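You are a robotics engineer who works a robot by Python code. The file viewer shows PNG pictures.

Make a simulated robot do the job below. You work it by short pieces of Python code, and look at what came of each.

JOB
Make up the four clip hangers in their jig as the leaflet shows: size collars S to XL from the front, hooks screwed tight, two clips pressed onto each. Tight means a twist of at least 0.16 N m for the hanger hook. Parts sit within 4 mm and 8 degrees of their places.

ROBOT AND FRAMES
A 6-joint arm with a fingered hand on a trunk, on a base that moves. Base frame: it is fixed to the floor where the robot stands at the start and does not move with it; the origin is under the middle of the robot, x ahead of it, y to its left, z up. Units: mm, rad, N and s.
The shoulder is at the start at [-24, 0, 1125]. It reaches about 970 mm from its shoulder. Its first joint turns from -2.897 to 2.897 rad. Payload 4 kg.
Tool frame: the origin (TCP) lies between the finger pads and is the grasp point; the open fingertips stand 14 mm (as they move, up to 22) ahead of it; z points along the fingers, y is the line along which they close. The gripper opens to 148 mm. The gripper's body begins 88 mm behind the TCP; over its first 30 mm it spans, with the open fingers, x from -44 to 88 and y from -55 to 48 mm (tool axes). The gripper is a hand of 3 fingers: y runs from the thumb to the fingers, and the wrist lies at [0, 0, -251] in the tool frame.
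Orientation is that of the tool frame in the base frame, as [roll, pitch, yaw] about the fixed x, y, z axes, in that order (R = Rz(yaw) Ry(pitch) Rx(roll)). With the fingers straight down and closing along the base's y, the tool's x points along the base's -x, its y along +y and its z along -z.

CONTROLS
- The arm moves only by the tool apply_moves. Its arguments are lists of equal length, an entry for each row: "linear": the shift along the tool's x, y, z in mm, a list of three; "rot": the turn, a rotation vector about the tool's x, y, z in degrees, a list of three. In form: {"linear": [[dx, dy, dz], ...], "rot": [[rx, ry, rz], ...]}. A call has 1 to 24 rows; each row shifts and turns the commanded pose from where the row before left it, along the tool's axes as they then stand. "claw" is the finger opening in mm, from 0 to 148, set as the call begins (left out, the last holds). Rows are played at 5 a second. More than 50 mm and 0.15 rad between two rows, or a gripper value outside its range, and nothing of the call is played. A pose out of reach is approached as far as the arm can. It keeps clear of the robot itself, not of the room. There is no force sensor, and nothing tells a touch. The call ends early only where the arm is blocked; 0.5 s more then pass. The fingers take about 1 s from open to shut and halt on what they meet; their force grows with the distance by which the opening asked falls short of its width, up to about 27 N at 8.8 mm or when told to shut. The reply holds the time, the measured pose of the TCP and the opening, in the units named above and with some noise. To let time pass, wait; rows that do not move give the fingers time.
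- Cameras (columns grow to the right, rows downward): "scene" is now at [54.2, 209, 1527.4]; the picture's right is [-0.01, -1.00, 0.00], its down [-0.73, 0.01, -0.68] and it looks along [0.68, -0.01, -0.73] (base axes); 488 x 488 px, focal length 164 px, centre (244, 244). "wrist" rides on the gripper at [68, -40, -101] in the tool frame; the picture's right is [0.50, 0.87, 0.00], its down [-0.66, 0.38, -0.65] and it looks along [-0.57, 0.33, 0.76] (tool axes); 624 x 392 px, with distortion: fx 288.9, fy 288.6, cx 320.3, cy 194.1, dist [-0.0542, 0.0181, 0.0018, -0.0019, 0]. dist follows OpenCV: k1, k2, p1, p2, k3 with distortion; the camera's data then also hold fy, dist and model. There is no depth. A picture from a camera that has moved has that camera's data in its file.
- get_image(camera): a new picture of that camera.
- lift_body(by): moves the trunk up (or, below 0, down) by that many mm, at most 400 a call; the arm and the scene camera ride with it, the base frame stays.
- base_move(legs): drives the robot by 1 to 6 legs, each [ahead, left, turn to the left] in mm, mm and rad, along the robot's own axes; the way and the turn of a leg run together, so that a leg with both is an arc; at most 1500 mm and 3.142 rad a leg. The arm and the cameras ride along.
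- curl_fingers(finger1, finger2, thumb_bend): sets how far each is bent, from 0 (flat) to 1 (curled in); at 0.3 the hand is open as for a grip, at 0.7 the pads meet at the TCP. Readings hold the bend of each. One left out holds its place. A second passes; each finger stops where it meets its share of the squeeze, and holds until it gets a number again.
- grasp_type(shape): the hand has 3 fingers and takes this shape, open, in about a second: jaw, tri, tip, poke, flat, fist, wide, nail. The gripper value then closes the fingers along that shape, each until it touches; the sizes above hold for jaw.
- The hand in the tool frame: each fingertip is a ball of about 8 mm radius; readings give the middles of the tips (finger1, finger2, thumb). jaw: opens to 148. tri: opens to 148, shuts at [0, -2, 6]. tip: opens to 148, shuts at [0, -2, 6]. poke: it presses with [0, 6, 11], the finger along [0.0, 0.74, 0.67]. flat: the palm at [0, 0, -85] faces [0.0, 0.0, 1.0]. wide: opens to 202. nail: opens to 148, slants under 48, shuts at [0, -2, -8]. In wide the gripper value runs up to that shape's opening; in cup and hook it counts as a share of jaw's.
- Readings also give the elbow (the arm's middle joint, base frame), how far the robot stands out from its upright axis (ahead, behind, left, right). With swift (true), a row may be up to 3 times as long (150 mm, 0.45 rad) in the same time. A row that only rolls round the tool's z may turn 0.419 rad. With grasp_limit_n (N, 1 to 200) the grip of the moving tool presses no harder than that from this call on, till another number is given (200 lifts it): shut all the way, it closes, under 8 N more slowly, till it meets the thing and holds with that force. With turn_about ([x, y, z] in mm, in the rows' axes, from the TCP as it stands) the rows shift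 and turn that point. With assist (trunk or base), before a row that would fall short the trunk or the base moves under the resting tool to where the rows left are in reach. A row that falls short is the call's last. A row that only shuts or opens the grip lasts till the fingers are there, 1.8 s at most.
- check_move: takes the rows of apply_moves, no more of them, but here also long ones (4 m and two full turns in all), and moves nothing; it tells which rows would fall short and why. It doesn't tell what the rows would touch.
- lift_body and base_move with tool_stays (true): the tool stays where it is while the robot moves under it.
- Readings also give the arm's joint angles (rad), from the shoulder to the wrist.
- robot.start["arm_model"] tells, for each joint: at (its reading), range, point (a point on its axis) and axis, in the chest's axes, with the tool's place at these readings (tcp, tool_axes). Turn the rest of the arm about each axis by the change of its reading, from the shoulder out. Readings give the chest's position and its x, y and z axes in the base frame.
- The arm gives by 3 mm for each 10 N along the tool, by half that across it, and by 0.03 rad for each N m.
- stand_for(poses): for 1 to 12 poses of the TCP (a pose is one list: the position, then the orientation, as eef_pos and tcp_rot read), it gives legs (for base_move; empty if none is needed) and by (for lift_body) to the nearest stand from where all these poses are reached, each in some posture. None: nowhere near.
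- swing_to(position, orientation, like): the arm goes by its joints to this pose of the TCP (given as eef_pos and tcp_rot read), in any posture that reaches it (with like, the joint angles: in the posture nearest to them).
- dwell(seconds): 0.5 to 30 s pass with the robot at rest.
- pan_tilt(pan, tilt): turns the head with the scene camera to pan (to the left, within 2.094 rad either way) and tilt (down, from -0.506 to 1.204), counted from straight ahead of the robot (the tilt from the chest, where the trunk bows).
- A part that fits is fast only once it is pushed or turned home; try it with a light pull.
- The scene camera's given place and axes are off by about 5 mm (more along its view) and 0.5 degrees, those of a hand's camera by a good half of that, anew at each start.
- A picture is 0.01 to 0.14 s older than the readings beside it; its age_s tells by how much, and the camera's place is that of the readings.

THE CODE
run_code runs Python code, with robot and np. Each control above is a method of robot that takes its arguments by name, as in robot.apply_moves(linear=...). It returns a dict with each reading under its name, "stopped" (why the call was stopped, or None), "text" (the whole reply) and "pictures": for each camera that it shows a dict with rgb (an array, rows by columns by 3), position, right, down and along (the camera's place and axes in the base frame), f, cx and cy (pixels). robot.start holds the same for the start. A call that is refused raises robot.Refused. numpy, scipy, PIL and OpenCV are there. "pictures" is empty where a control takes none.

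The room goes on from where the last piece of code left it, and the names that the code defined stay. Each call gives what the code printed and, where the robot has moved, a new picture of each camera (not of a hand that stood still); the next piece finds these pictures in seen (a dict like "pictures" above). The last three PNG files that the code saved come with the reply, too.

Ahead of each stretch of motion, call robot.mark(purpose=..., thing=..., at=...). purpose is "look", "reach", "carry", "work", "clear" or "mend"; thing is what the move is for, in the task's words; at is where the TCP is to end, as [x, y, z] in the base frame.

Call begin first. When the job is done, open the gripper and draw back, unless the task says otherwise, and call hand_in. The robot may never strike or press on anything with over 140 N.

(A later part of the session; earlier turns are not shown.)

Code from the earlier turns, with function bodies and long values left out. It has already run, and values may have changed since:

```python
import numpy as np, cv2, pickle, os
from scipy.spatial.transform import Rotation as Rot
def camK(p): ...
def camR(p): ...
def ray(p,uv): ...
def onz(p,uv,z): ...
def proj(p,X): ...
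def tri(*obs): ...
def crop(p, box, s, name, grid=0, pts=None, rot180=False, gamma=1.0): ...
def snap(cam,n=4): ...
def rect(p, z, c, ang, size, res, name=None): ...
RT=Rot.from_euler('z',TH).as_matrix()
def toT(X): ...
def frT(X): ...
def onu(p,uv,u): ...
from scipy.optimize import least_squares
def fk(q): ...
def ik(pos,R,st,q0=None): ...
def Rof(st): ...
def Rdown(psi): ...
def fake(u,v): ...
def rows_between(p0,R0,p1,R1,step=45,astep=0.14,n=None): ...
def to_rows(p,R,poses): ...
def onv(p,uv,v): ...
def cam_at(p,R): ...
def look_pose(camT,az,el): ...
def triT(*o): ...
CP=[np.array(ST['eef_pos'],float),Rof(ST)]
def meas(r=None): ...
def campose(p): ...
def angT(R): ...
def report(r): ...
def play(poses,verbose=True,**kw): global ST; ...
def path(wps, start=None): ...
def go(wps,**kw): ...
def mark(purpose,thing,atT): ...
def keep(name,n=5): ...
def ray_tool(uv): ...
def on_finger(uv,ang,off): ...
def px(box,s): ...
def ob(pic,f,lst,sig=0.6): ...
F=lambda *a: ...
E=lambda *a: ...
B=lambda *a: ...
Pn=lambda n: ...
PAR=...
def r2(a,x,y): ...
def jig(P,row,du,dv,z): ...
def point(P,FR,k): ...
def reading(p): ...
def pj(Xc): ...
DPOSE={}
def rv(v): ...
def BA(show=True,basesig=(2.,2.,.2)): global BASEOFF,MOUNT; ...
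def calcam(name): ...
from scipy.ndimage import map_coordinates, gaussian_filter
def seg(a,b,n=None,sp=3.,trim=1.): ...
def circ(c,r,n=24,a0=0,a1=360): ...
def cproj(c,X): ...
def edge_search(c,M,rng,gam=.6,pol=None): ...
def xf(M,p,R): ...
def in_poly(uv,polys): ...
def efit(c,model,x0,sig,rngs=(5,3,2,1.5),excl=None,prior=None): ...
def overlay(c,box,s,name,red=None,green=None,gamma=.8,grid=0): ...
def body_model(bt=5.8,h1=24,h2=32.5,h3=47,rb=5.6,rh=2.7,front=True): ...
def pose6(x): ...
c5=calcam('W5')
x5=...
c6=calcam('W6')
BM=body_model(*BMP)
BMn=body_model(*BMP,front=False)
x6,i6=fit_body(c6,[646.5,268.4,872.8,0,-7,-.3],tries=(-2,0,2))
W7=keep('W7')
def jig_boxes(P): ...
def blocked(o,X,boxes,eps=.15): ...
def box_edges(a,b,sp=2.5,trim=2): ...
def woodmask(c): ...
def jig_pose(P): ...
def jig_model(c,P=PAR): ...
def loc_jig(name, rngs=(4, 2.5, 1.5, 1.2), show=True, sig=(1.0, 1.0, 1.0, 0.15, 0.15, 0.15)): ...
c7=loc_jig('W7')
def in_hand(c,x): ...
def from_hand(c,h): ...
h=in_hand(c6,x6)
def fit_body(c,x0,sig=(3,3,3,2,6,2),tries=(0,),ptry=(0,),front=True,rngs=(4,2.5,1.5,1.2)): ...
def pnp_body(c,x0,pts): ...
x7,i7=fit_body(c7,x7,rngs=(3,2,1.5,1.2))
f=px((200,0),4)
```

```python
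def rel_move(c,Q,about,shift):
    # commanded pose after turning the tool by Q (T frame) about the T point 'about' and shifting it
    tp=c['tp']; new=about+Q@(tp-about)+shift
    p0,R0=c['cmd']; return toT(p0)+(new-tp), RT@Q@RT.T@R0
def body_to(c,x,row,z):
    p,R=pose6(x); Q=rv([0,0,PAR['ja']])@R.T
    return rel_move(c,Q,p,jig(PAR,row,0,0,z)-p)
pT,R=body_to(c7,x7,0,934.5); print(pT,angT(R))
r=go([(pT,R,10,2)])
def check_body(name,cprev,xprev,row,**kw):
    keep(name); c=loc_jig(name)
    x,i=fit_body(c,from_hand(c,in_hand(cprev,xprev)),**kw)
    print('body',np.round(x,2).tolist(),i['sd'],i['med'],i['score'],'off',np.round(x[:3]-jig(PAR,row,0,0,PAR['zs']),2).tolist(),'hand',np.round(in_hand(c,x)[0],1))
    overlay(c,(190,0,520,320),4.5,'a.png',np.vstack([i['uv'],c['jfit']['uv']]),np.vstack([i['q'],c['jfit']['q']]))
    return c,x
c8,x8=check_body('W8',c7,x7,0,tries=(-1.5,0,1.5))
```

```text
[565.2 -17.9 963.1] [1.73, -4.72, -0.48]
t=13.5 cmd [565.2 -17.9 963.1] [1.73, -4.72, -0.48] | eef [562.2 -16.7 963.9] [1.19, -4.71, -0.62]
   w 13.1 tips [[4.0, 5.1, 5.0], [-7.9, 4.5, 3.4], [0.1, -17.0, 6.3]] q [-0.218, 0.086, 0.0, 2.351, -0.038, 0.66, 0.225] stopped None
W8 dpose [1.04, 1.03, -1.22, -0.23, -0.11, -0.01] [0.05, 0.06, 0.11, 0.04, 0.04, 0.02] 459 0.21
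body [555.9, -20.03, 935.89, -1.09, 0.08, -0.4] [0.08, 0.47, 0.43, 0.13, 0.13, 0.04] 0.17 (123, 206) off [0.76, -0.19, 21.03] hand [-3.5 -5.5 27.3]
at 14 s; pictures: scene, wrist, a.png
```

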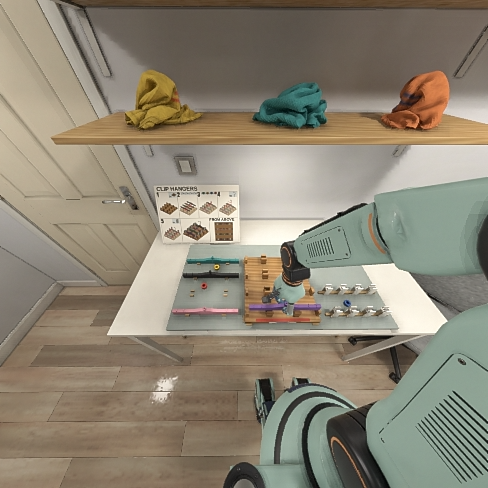

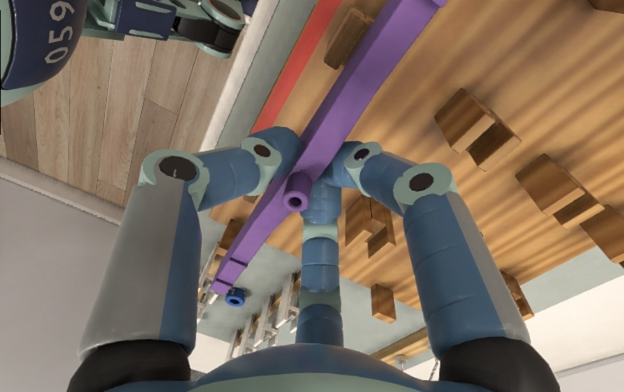

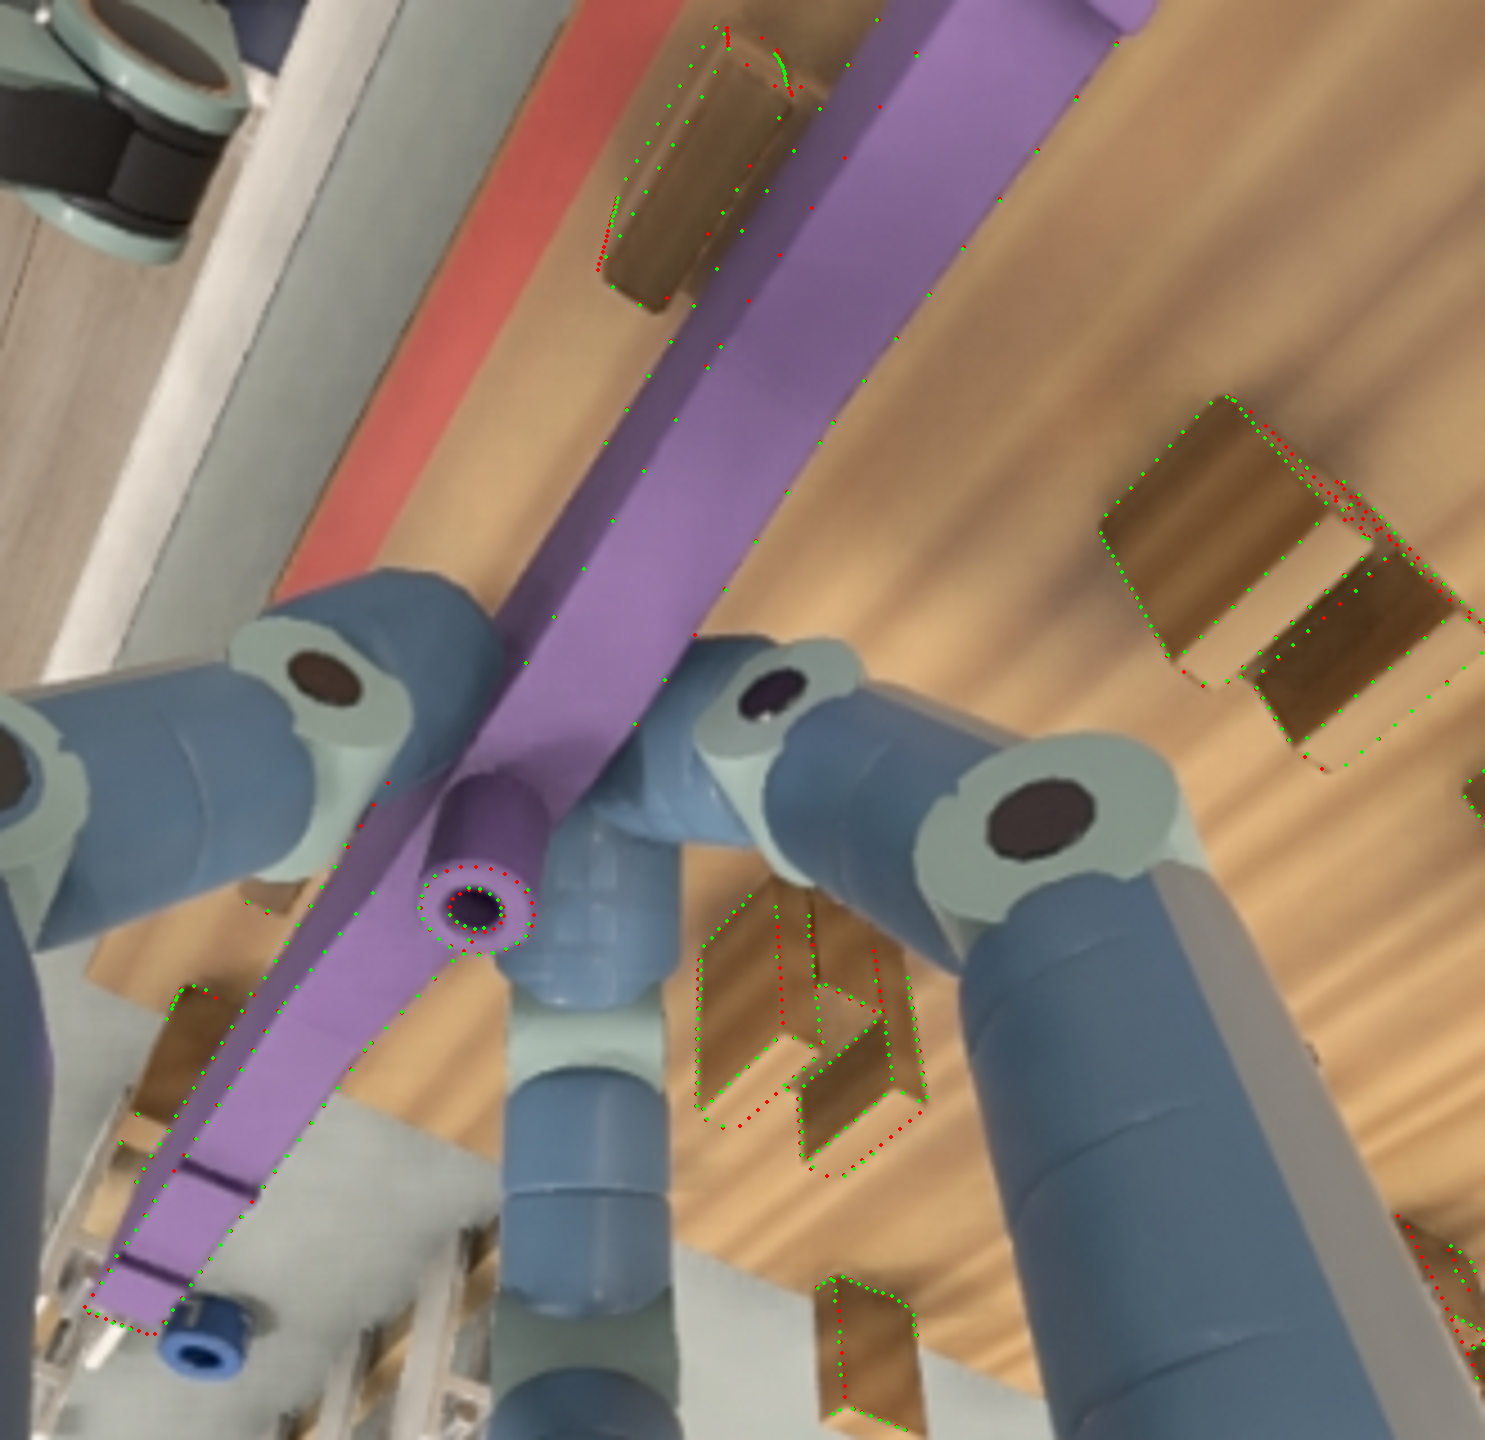

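```python
x8b=from_hand(c8,in_hand(c7,x7)); print(np.round(x8b,2).tolist())
x8b[0]=x8[0]
pT,R=body_to(c8,x8b,0,932.5); print(pT,angT(R))
r=go([(pT,R,10,1),(pT-[0,0,17.8],R,6)])
c9,x9=check_body('W9',c7,x7,0,tries=(0,),rngs=(3,2,1.5,1.2))
```

```text
[556.02, -20.19, 935.37, -0.65, 0.11, -0.53]
[564.4 -17.8 960.3] [2.05, -4.61, 0.14]
t=14.8 cmd [564.4 -17.8 942.5] [2.05, -4.61, 0.14] | eef [562.2 -16.2 944. ] [1.76, -4.61, -0.03]
   w 13.1 tips [[4.0, 5.1, 5.0], [-7.9, 4.5, 3.4], [0.1, -17.0, 6.3]] q [-0.208, 0.134, 0.0, 2.367, -0.016, 0.59, 0.19] stopped None
W9 dpose [0.48, 1.05, -0.74, -0.14, -0.11, 0.01] [0.04, 0.05, 0.09, 0.03, 0.04, 0.02] 452 0.23
body [556.14, -19.86, 915.54, -0.15, -0.0, -0.24] [0.11, 0.51, 0.49, 0.12, 0.14, 0.04] 0.21 (123, 206) off [1.0, -0.02, 0.68] hand [-4.1 -5.2 28. ]
at 15 s; pictures: scene, wrist, a.png
```

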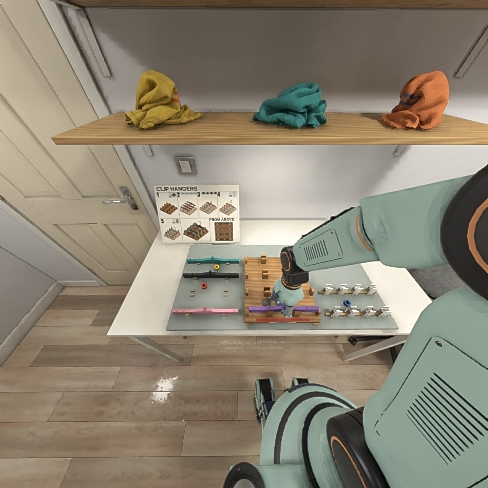

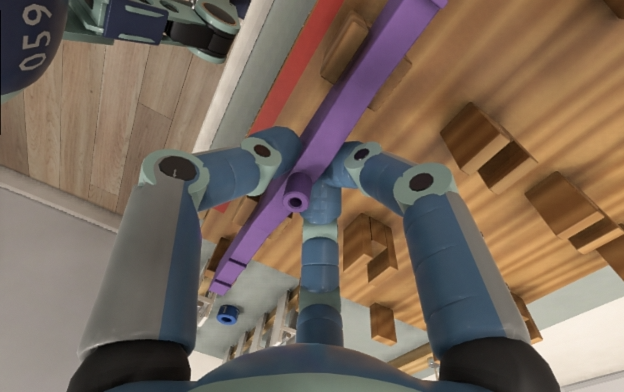

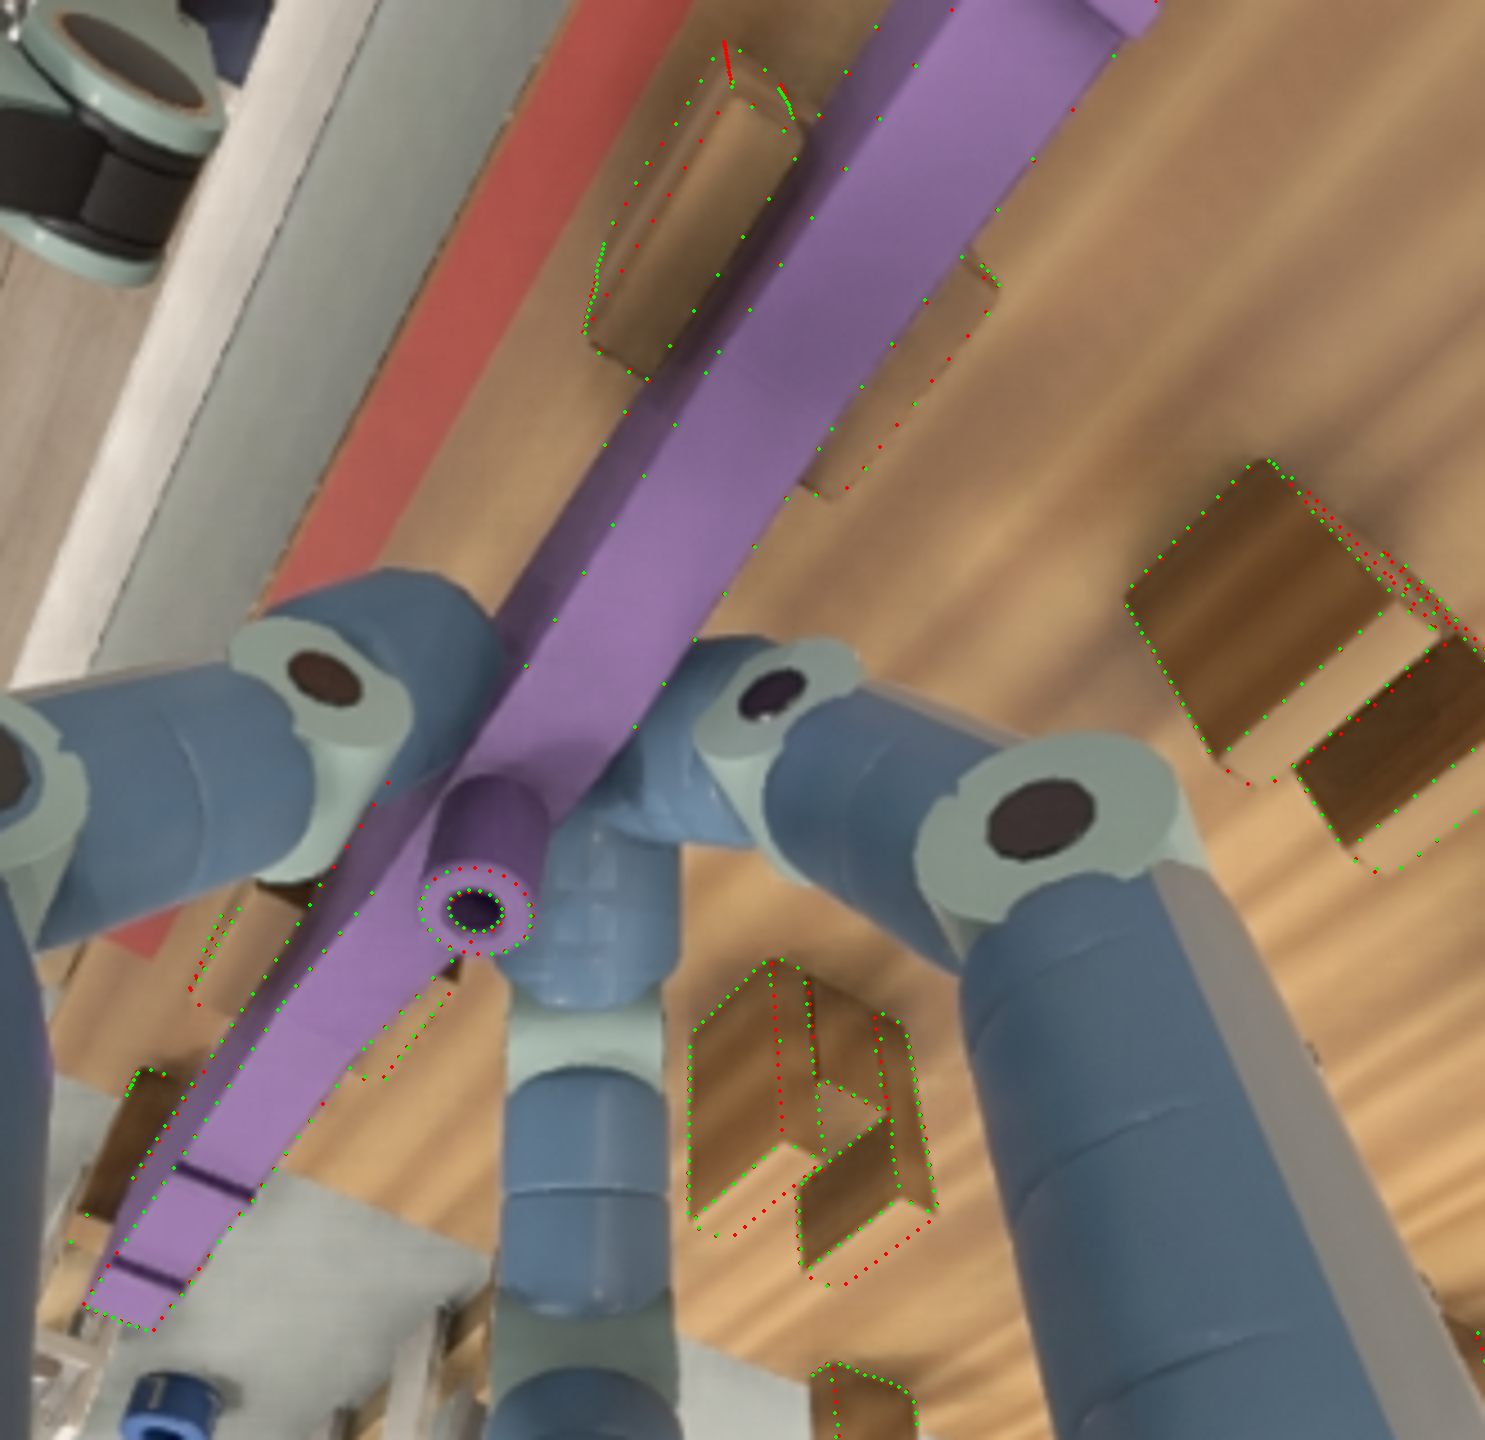

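```python
mark('clear','purple hanger body',toT(CP[0])+[0,0,45])
p=toT(CP[0]); R=CP[1]
r=go([(p-[0,0,.5],R,10,1),(p-[0,0,.5],R,10,1),(p+[0,0,15],R,20)][:2],claw=44,verbose=False)
mark('reach','teal hanger body',[812,268,902])
r=go([(p+[2,0,42],R,25),([600,30,995],0,45),([790,245,975],0,45),([812,267,942],0,30)])
W10=keep('W10'); c10=calcam('W10')
x10,i10=fit_body(c10,[PAR['teal_u'],PAR['teal_v'],PAR['z0'],0,0,-.25],sig=(3,3,1,.3,.3,1))
print(np.round(x10,2).tolist(),i10['sd'],i10['med'],i10['score'],'hand',in_hand(c10,x10)[0])
overlay(c10,(190,0,520,320),4,'a.png',i10['uv'],i10['q'])
```

```text
t=19.3 cmd [812. 267. 942.] [0.0, 0.0, 0.0] | eef [812.4 268.2 940.3] [-0.09, -0.09, 0.11]
   w 44.0 tips [[25.5, 15.5, 6.2], [-26.2, 15.0, 6.3], [-0.4, -29.1, 5.6]] q [-0.572, 0.864, 0.0, 1.03, -0.077, 1.138, 0.604] stopped None
[807.22, 267.3, 871.12, -0.15, 0.25, -0.27] [0.14, 0.57, 0.77, 0.19, 0.16, 0.06] 0.16 (128, 206) hand [-1.9 -5.7 69.5]
at 19 s; pictures: scene, wrist, a.png
```

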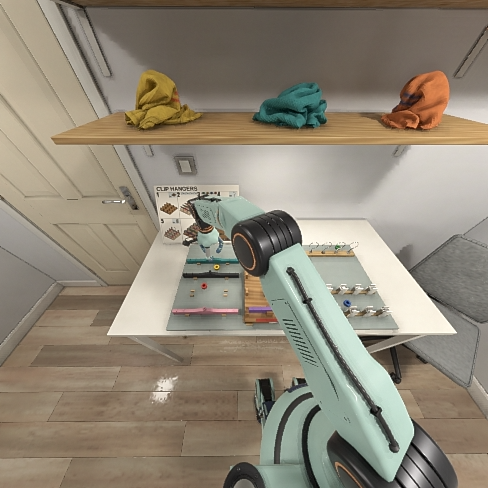

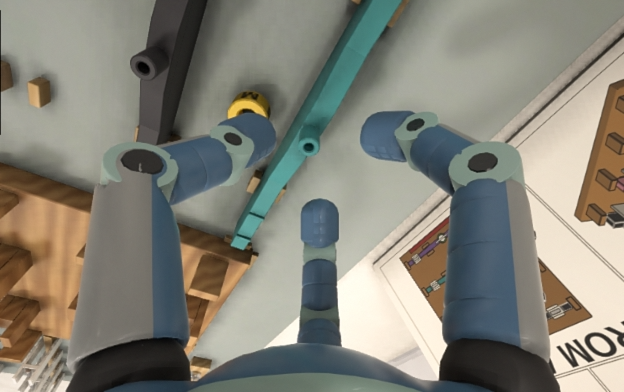

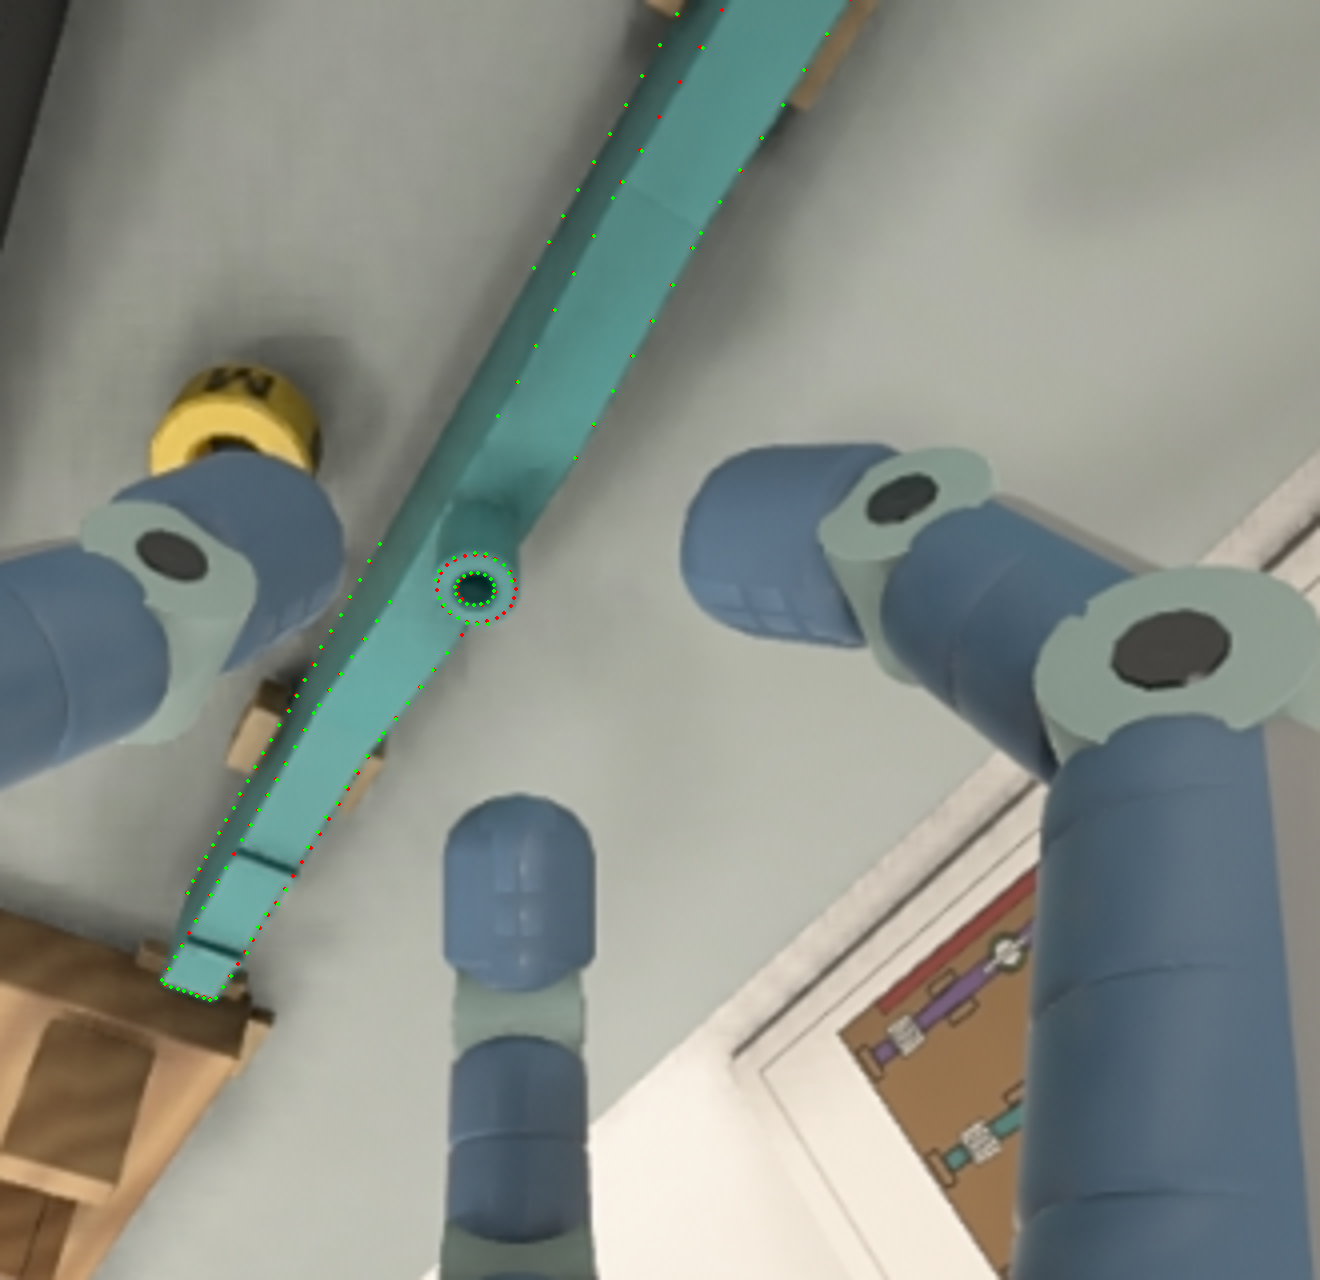

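```python
r=go([([811.5,266.5,902.5],0,20)],verbose=False)
r=go([([811.5,266.5,902.5],0,20,3)],claw=14,grasp_limit_n=14)
W11=keep('W11'); c11=calcam('W11')
x11,i11=fit_body(c11,x10,tries=(-3,0,3))
print(np.round(x11,2).tolist(),i11['sd'],i11['med'],i11['score'],'hand',in_hand(c11,x11)[0])
overlay(c11,(190,0,520,320),4,'a.png',i11['uv'],i11['q'])
```

```text
t=21.7 cmd [811.5 266.5 902.5] [0.0, 0.0, 0.0] | eef [811.4 267.5 902.8] [-0.09, 0.03, 0.17]
   w 18.0 tips [[7.1, 7.8, 3.1], [-7.4, 6.8, 2.2], [-0.5, -14.5, 4.7]] q [-0.567, 0.908, 0.0, 1.061, -0.079, 1.059, 0.604] stopped None
[808.24, 266.18, 872.96, -0.2, -2.52, -0.26] [0.12, 0.48, 0.48, 0.12, 0.13, 0.04] 0.19 (121, 206) hand [-1.6 -3.9 29.8]
at 22 s; pictures: scene, wrist, a.png
```

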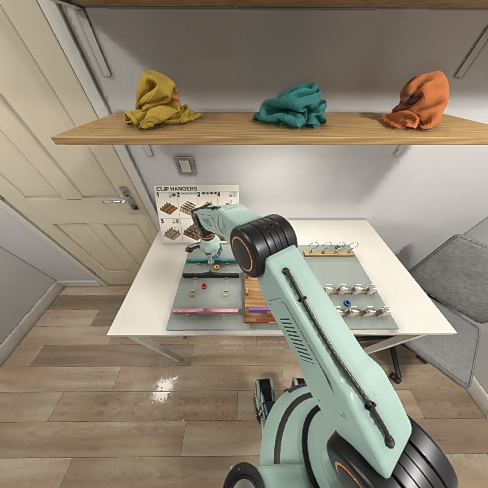

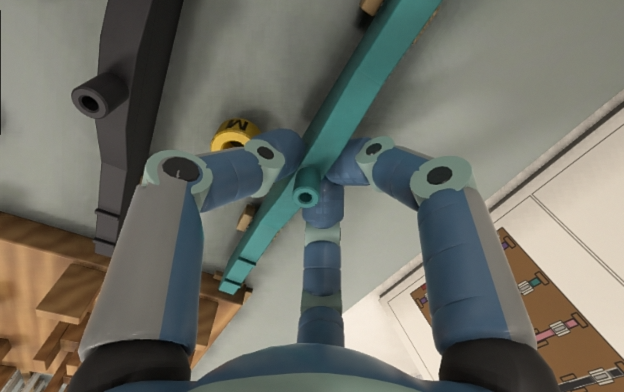

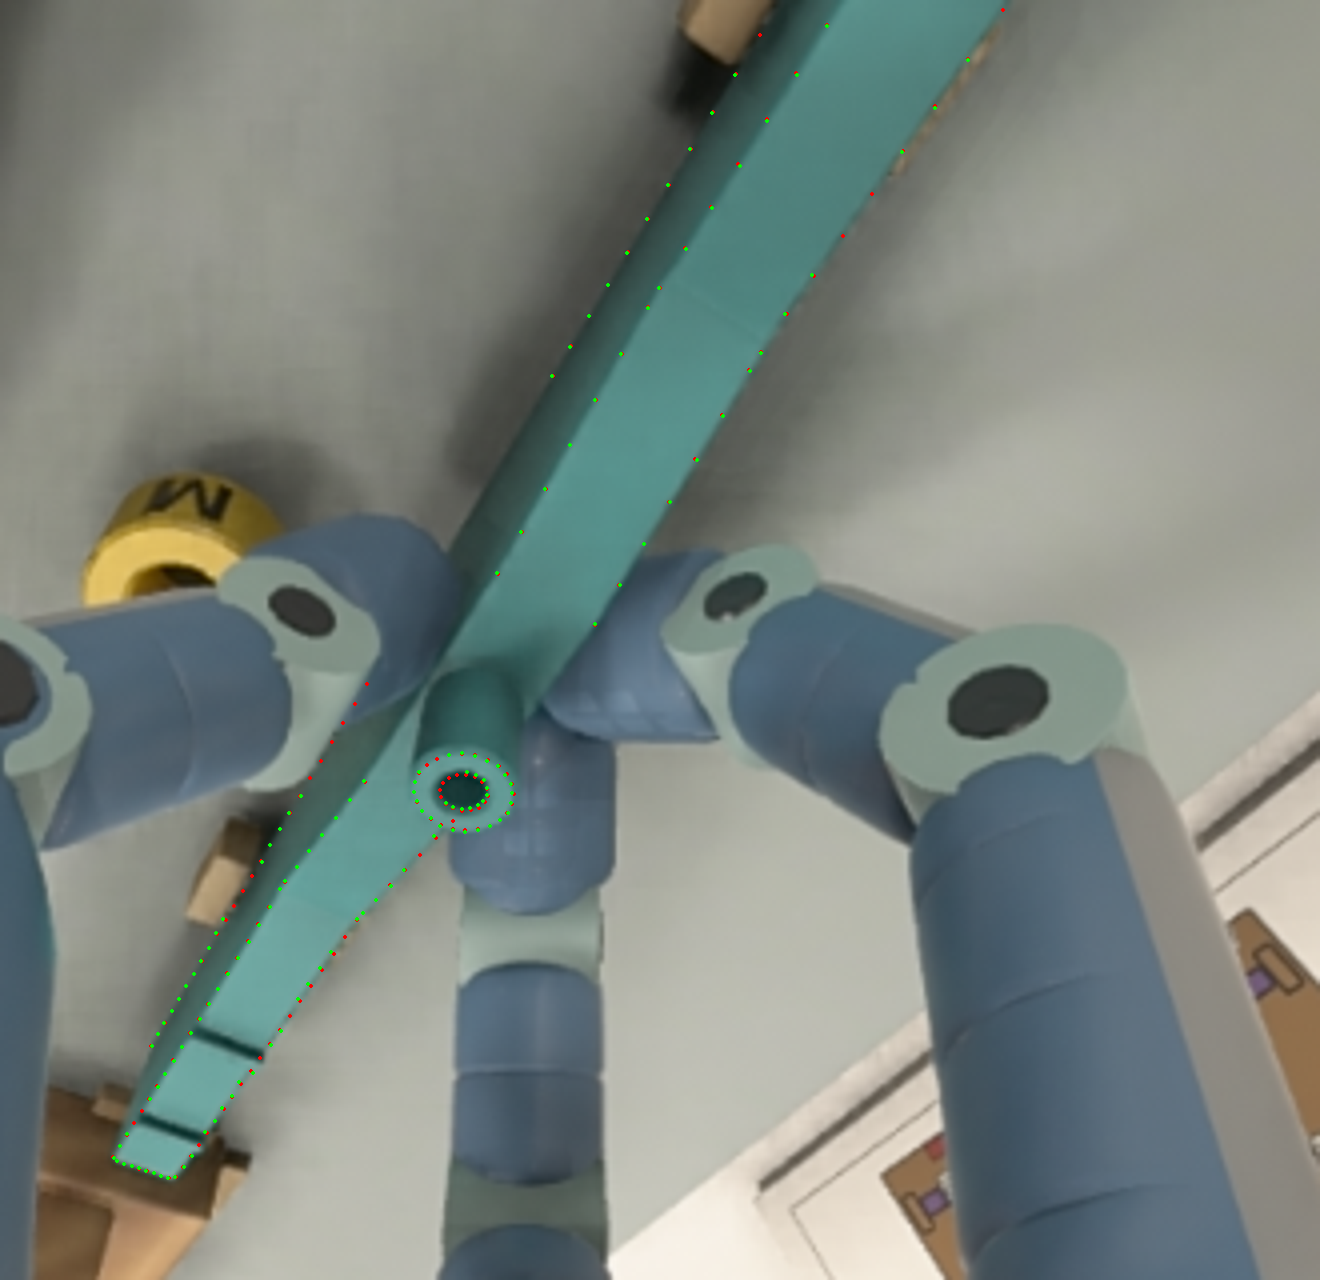

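```python
def carry_body(c,x,row,bias,zc=982):
    pT,R=body_to(c,x,row,936.5); pT=pT+bias
    p=toT(CP[0]); R0=CP[1]
    d=(pT-p)*[1,1,0]; d/=np.linalg.norm(d)
    return go([(p+[0,0,12],R0,20),(p+[0,0,48],R0,40),(np.r_[(p+15*d)[:2],zc],R0,45),(np.r_[(pT-25*d)[:2],zc],R,42),(pT,R,30)])
mark('carry','teal hanger body',[640,-20,944])
r=carry_body(c11,x11,1,np.array([2,-.7,0]))
c12,x12=check_body('W12',c11,x11,1,tries=(-2,0,2),ptry=(-1,0,1))
```

```text
t=24.4 cmd [641.6 -20.7 965.9] [0.01, -2.52, 0.21] | eef [639.5 -20.1 967.5] [-0.12, -2.21, 0.58]
   w 17.1 tips [[6.1, 7.3, 2.0], [-7.3, 7.2, 1.7], [-0.3, -15.8, 5.3]] q [-0.159, 0.202, 0.0, 2.145, -0.01, 0.702, 0.169] stopped None
W12 dpose [0.41, 0.82, -0.37, -0.17, -0.03, -0.02] [0.05, 0.06, 0.08, 0.04, 0.04, 0.02] 436 0.22
body [635.68, -18.96, 937.87, 0.58, -2.77, -0.38] [0.1, 0.44, 0.44, 0.11, 0.13, 0.04] 0.15 (122, 206) off [0.69, 1.23, 23.02] hand [ 0.  -3.2 28.5]
at 24 s; pictures: scene, wrist, a.png
```

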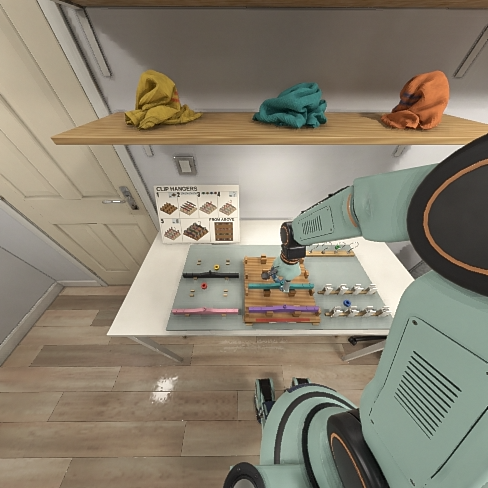

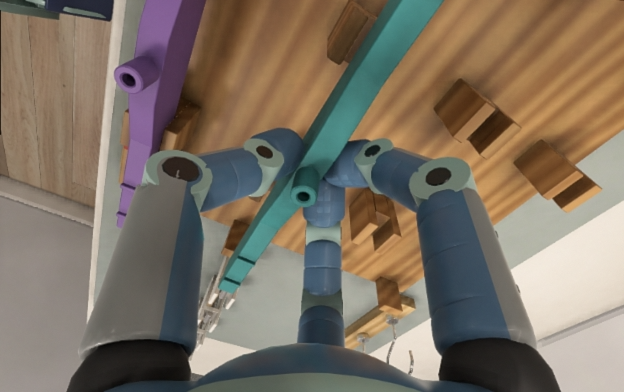

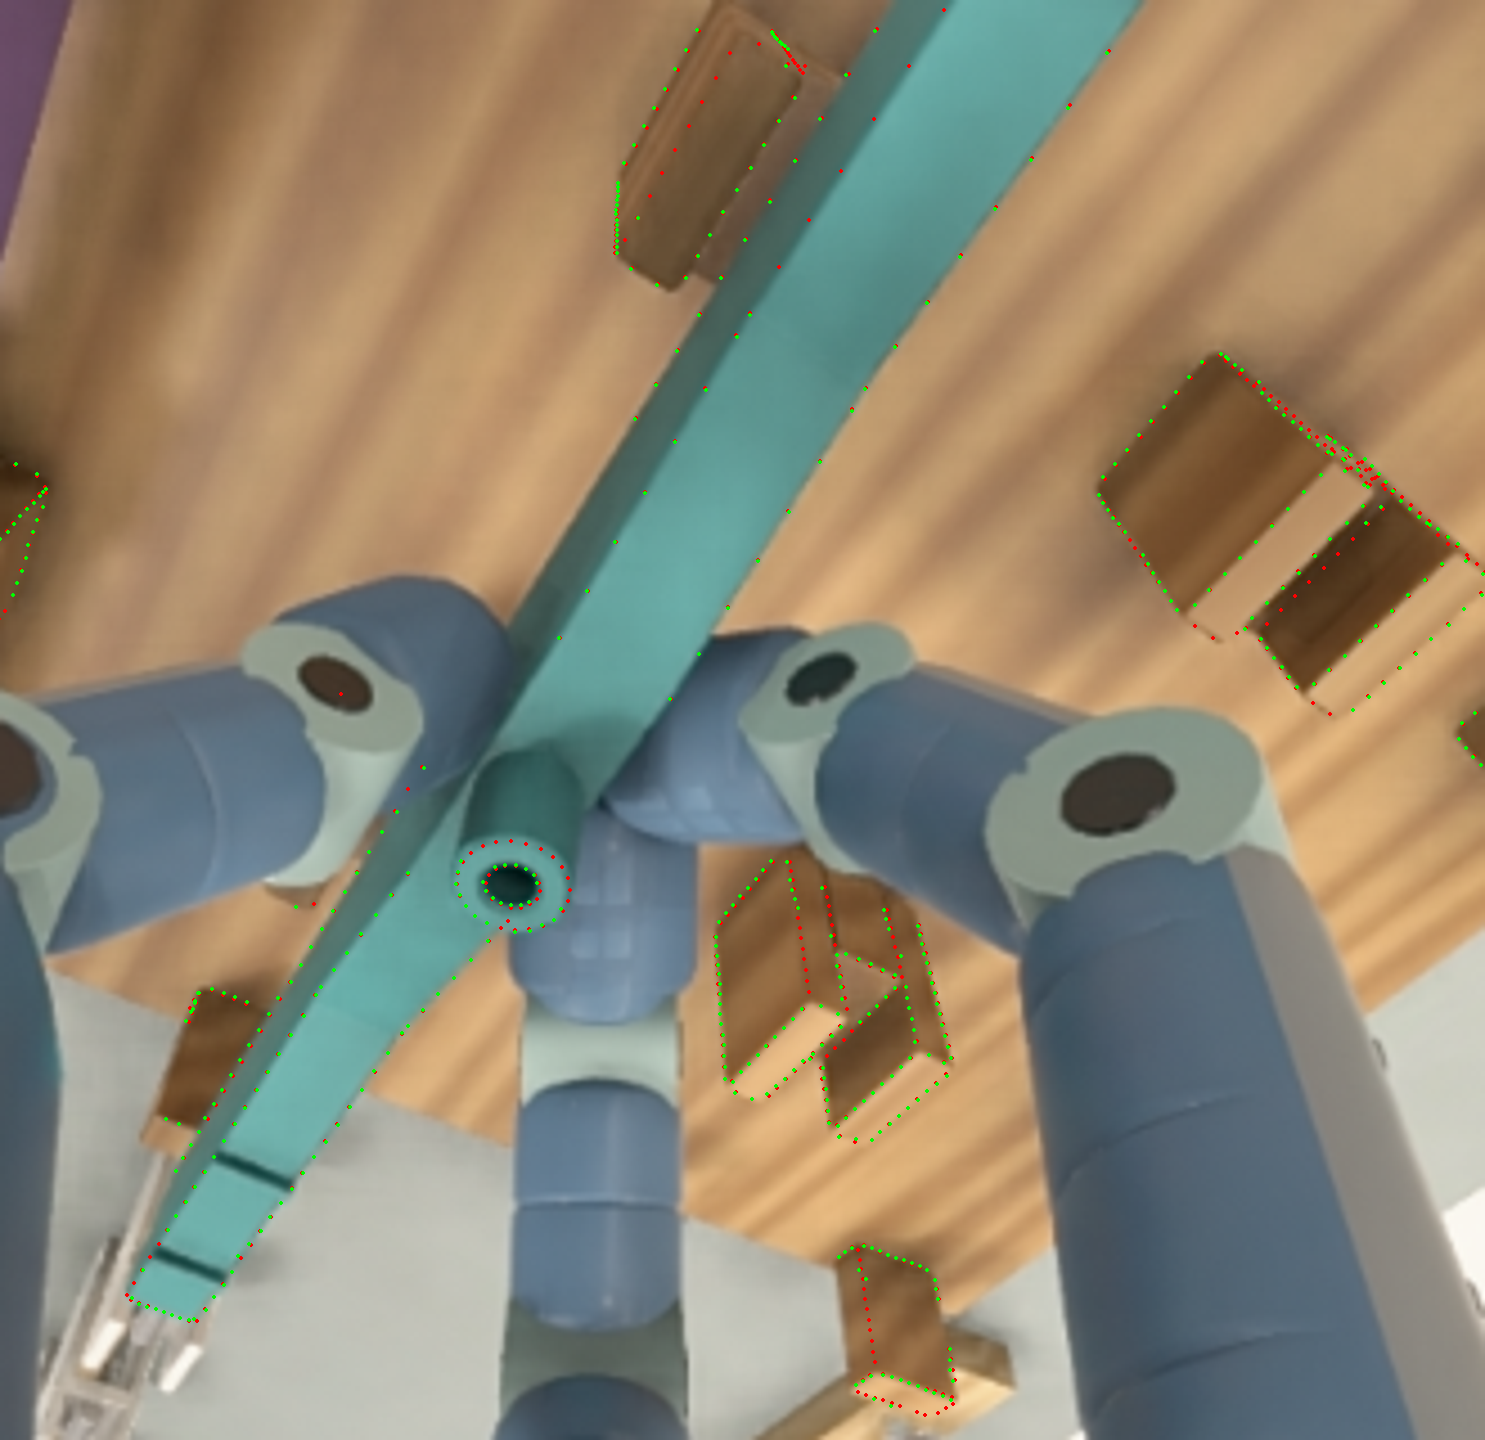

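```python
xx=x12.copy(); xx[1]-=.3; xx[2]-=.3
pT,R=body_to(c12,xx,1,933.5); print(pT,angT(R))
r=go([(pT,R,10,2),(pT-[0,0,19.2],R,6)])
c13,x13=check_body('W13',c12,x12,1,tries=(0,),ptry=(-1,0,1),rngs=(3,2,1.5,1.2))
```

```text
[642.3 -21.3 961.5] [0.1, -5.29, -0.38]
t=25.8 cmd [642.3 -21.3 942.3] [0.1, -5.29, -0.38] | eef [641.3 -20.3 943.5] [-0.09, -5.13, -0.68]
   w 17.7 tips [[6.1, 7.3, 2.0], [-7.3, 7.2, 1.7], [-0.3, -15.8, 5.3]] q [-0.162, 0.281, 0.0, 2.112, -0.024, 0.709, 0.183] stopped None
W13 dpose [-0.27, 0.59, -0.76, -0.12, -0.14, 0.03] [0.04, 0.04, 0.09, 0.04, 0.04, 0.02] 436 0.23
body [635.75, -20.17, 915.05, -0.19, 0.26, -0.32] [0.09, 0.48, 0.47, 0.12, 0.13, 0.04] 0.21 (128, 206) off [0.75, 0.02, 0.19] hand [-0.5 -3.3 28.3]
at 26 s; pictures: scene, wrist, a.png
```

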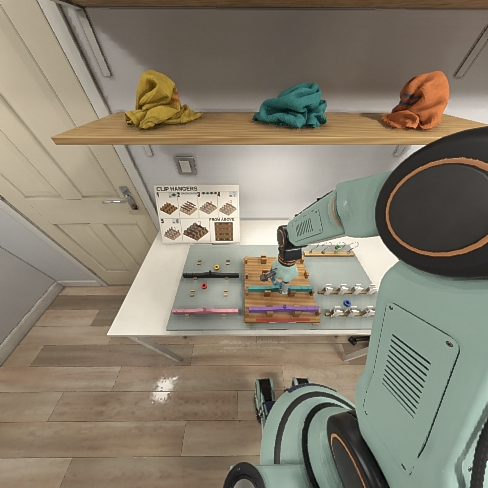

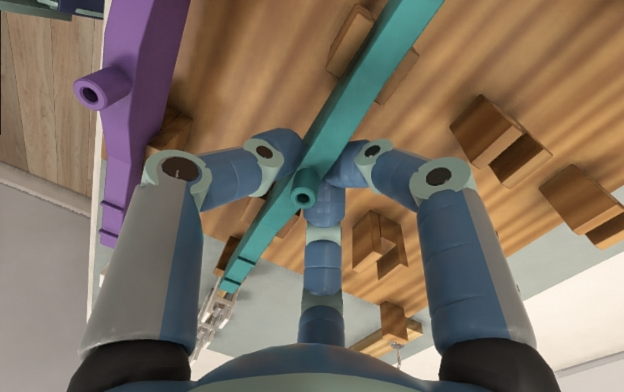

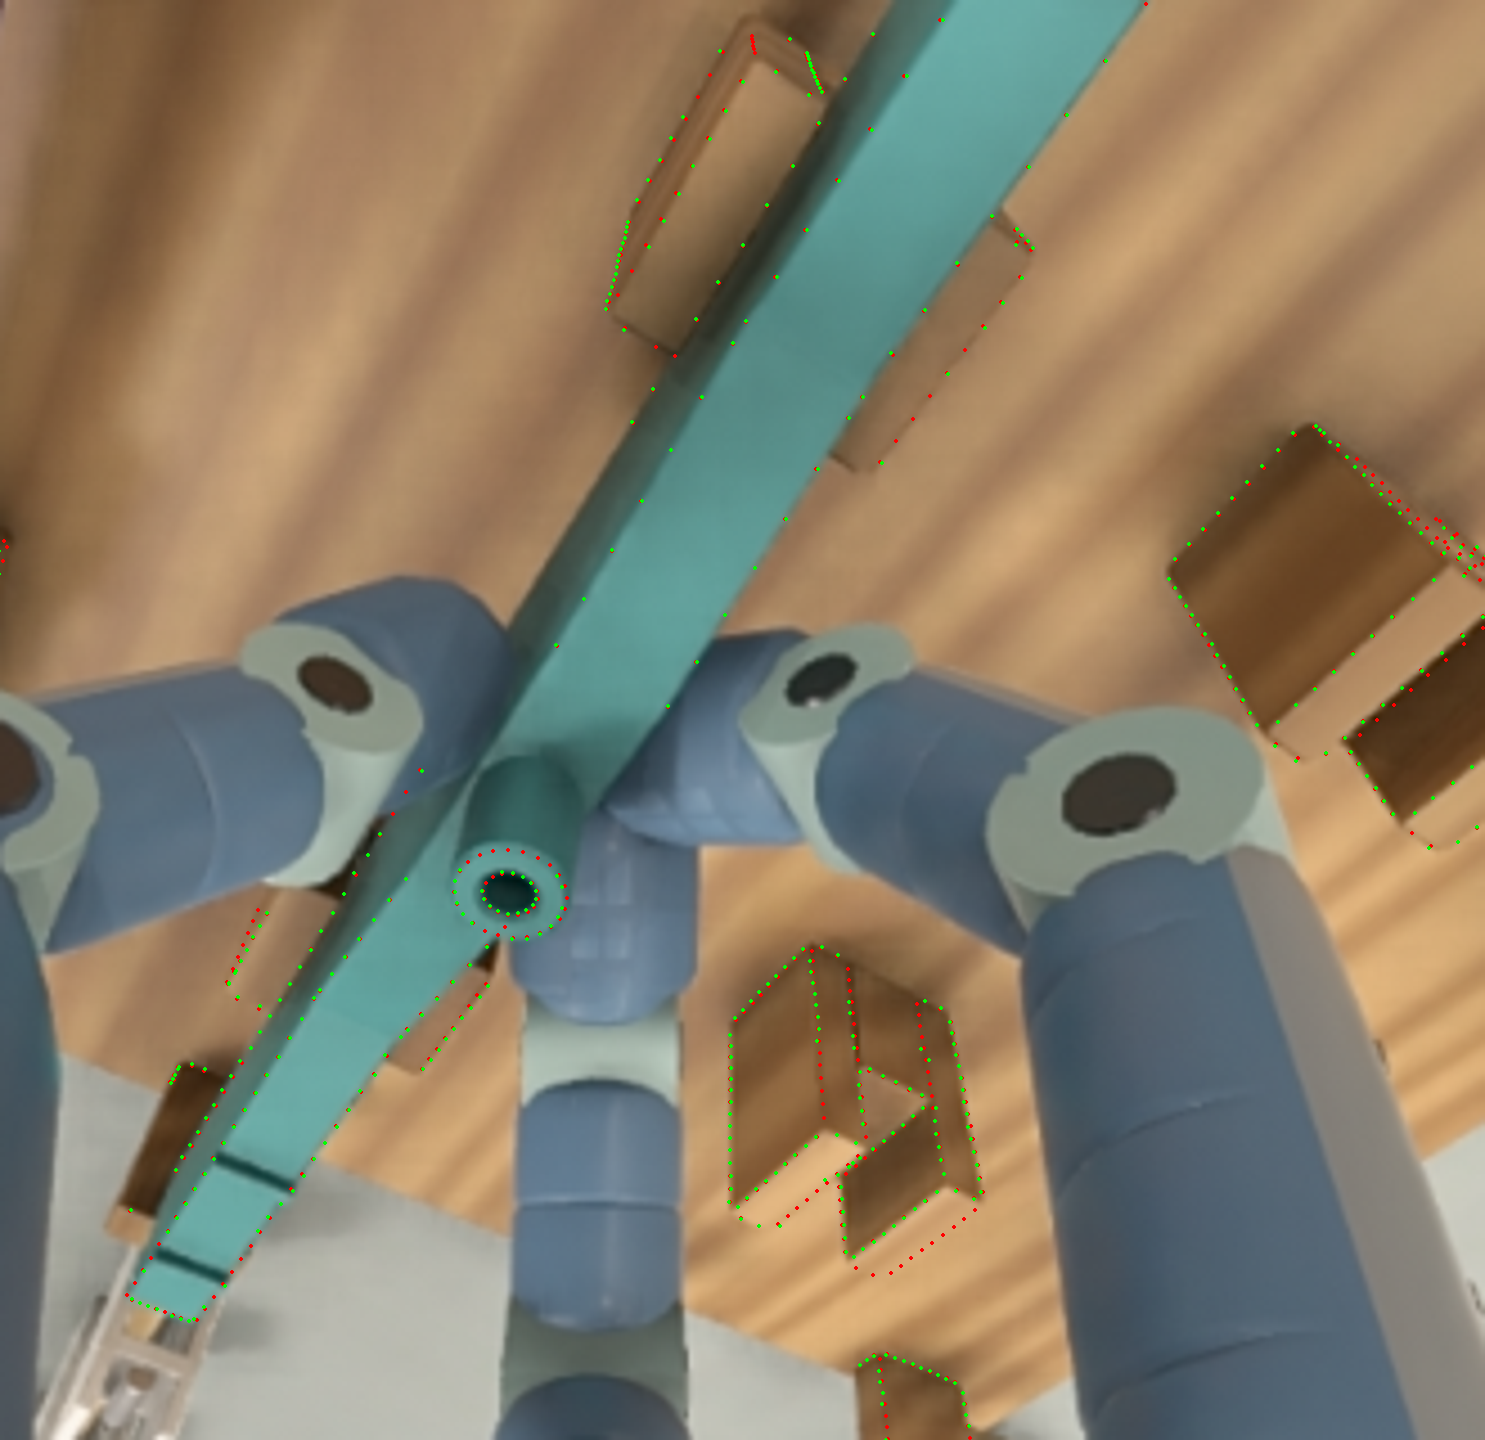

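```python
def release(thing,claw,up=45,n=1):
    p=toT(CP[0]); mark('clear',thing,p+[0,0,up]); return go([(p,CP[1],10,n)],claw=claw,verbose=False)
def hover_body(name,key):
    keep(key); c=calcam(key)
    x,i=fit_body(c,[PAR[name+'_u'],PAR[name+'_v'],PAR['z0'],0,0,-.25],sig=(3,3,1,.3,.3,1))
    print(np.round(x,2).tolist(),i['sd'],i['med'],i['score'],'hand',in_hand(c,x)[0])
    overlay(c,(190,0,520,320),3,'a.png',i['uv'],i['q']); return c,x
release('teal hanger body',44,n=2)
p=toT(CP[0]); R=CP[1]
mark('reach','pink hanger body',[572,268,902])
r=go([(p+[2,0,42],R,25),([635,30,995],0,45),([578,245,975],0,45),([573,267,942],0,30)])
c14,x14=hover_body('pink','W14')
```

```text
t=29.8 cmd [573. 267. 942.] [0.0, 0.0, 0.0] | eef [573.3 266.5 942.2] [-0.09, -0.15, -0.11]
   w 44.5 tips [[25.6, 14.9, 6.1], [-26.1, 14.7, 5.9], [-0.2, -29.9, 5.7]] q [-0.852, 0.438, 0.0, 1.908, -0.154, 0.716, 0.965] stopped None
[566.65, 268.58, 872.37, 0.05, 0.29, -0.29] [0.13, 0.45, 0.61, 0.15, 0.17, 0.05] 0.19 (134, 206) hand [ 1.5 -6.2 69. ]
at 30 s; pictures: scene, wrist, a.png
```

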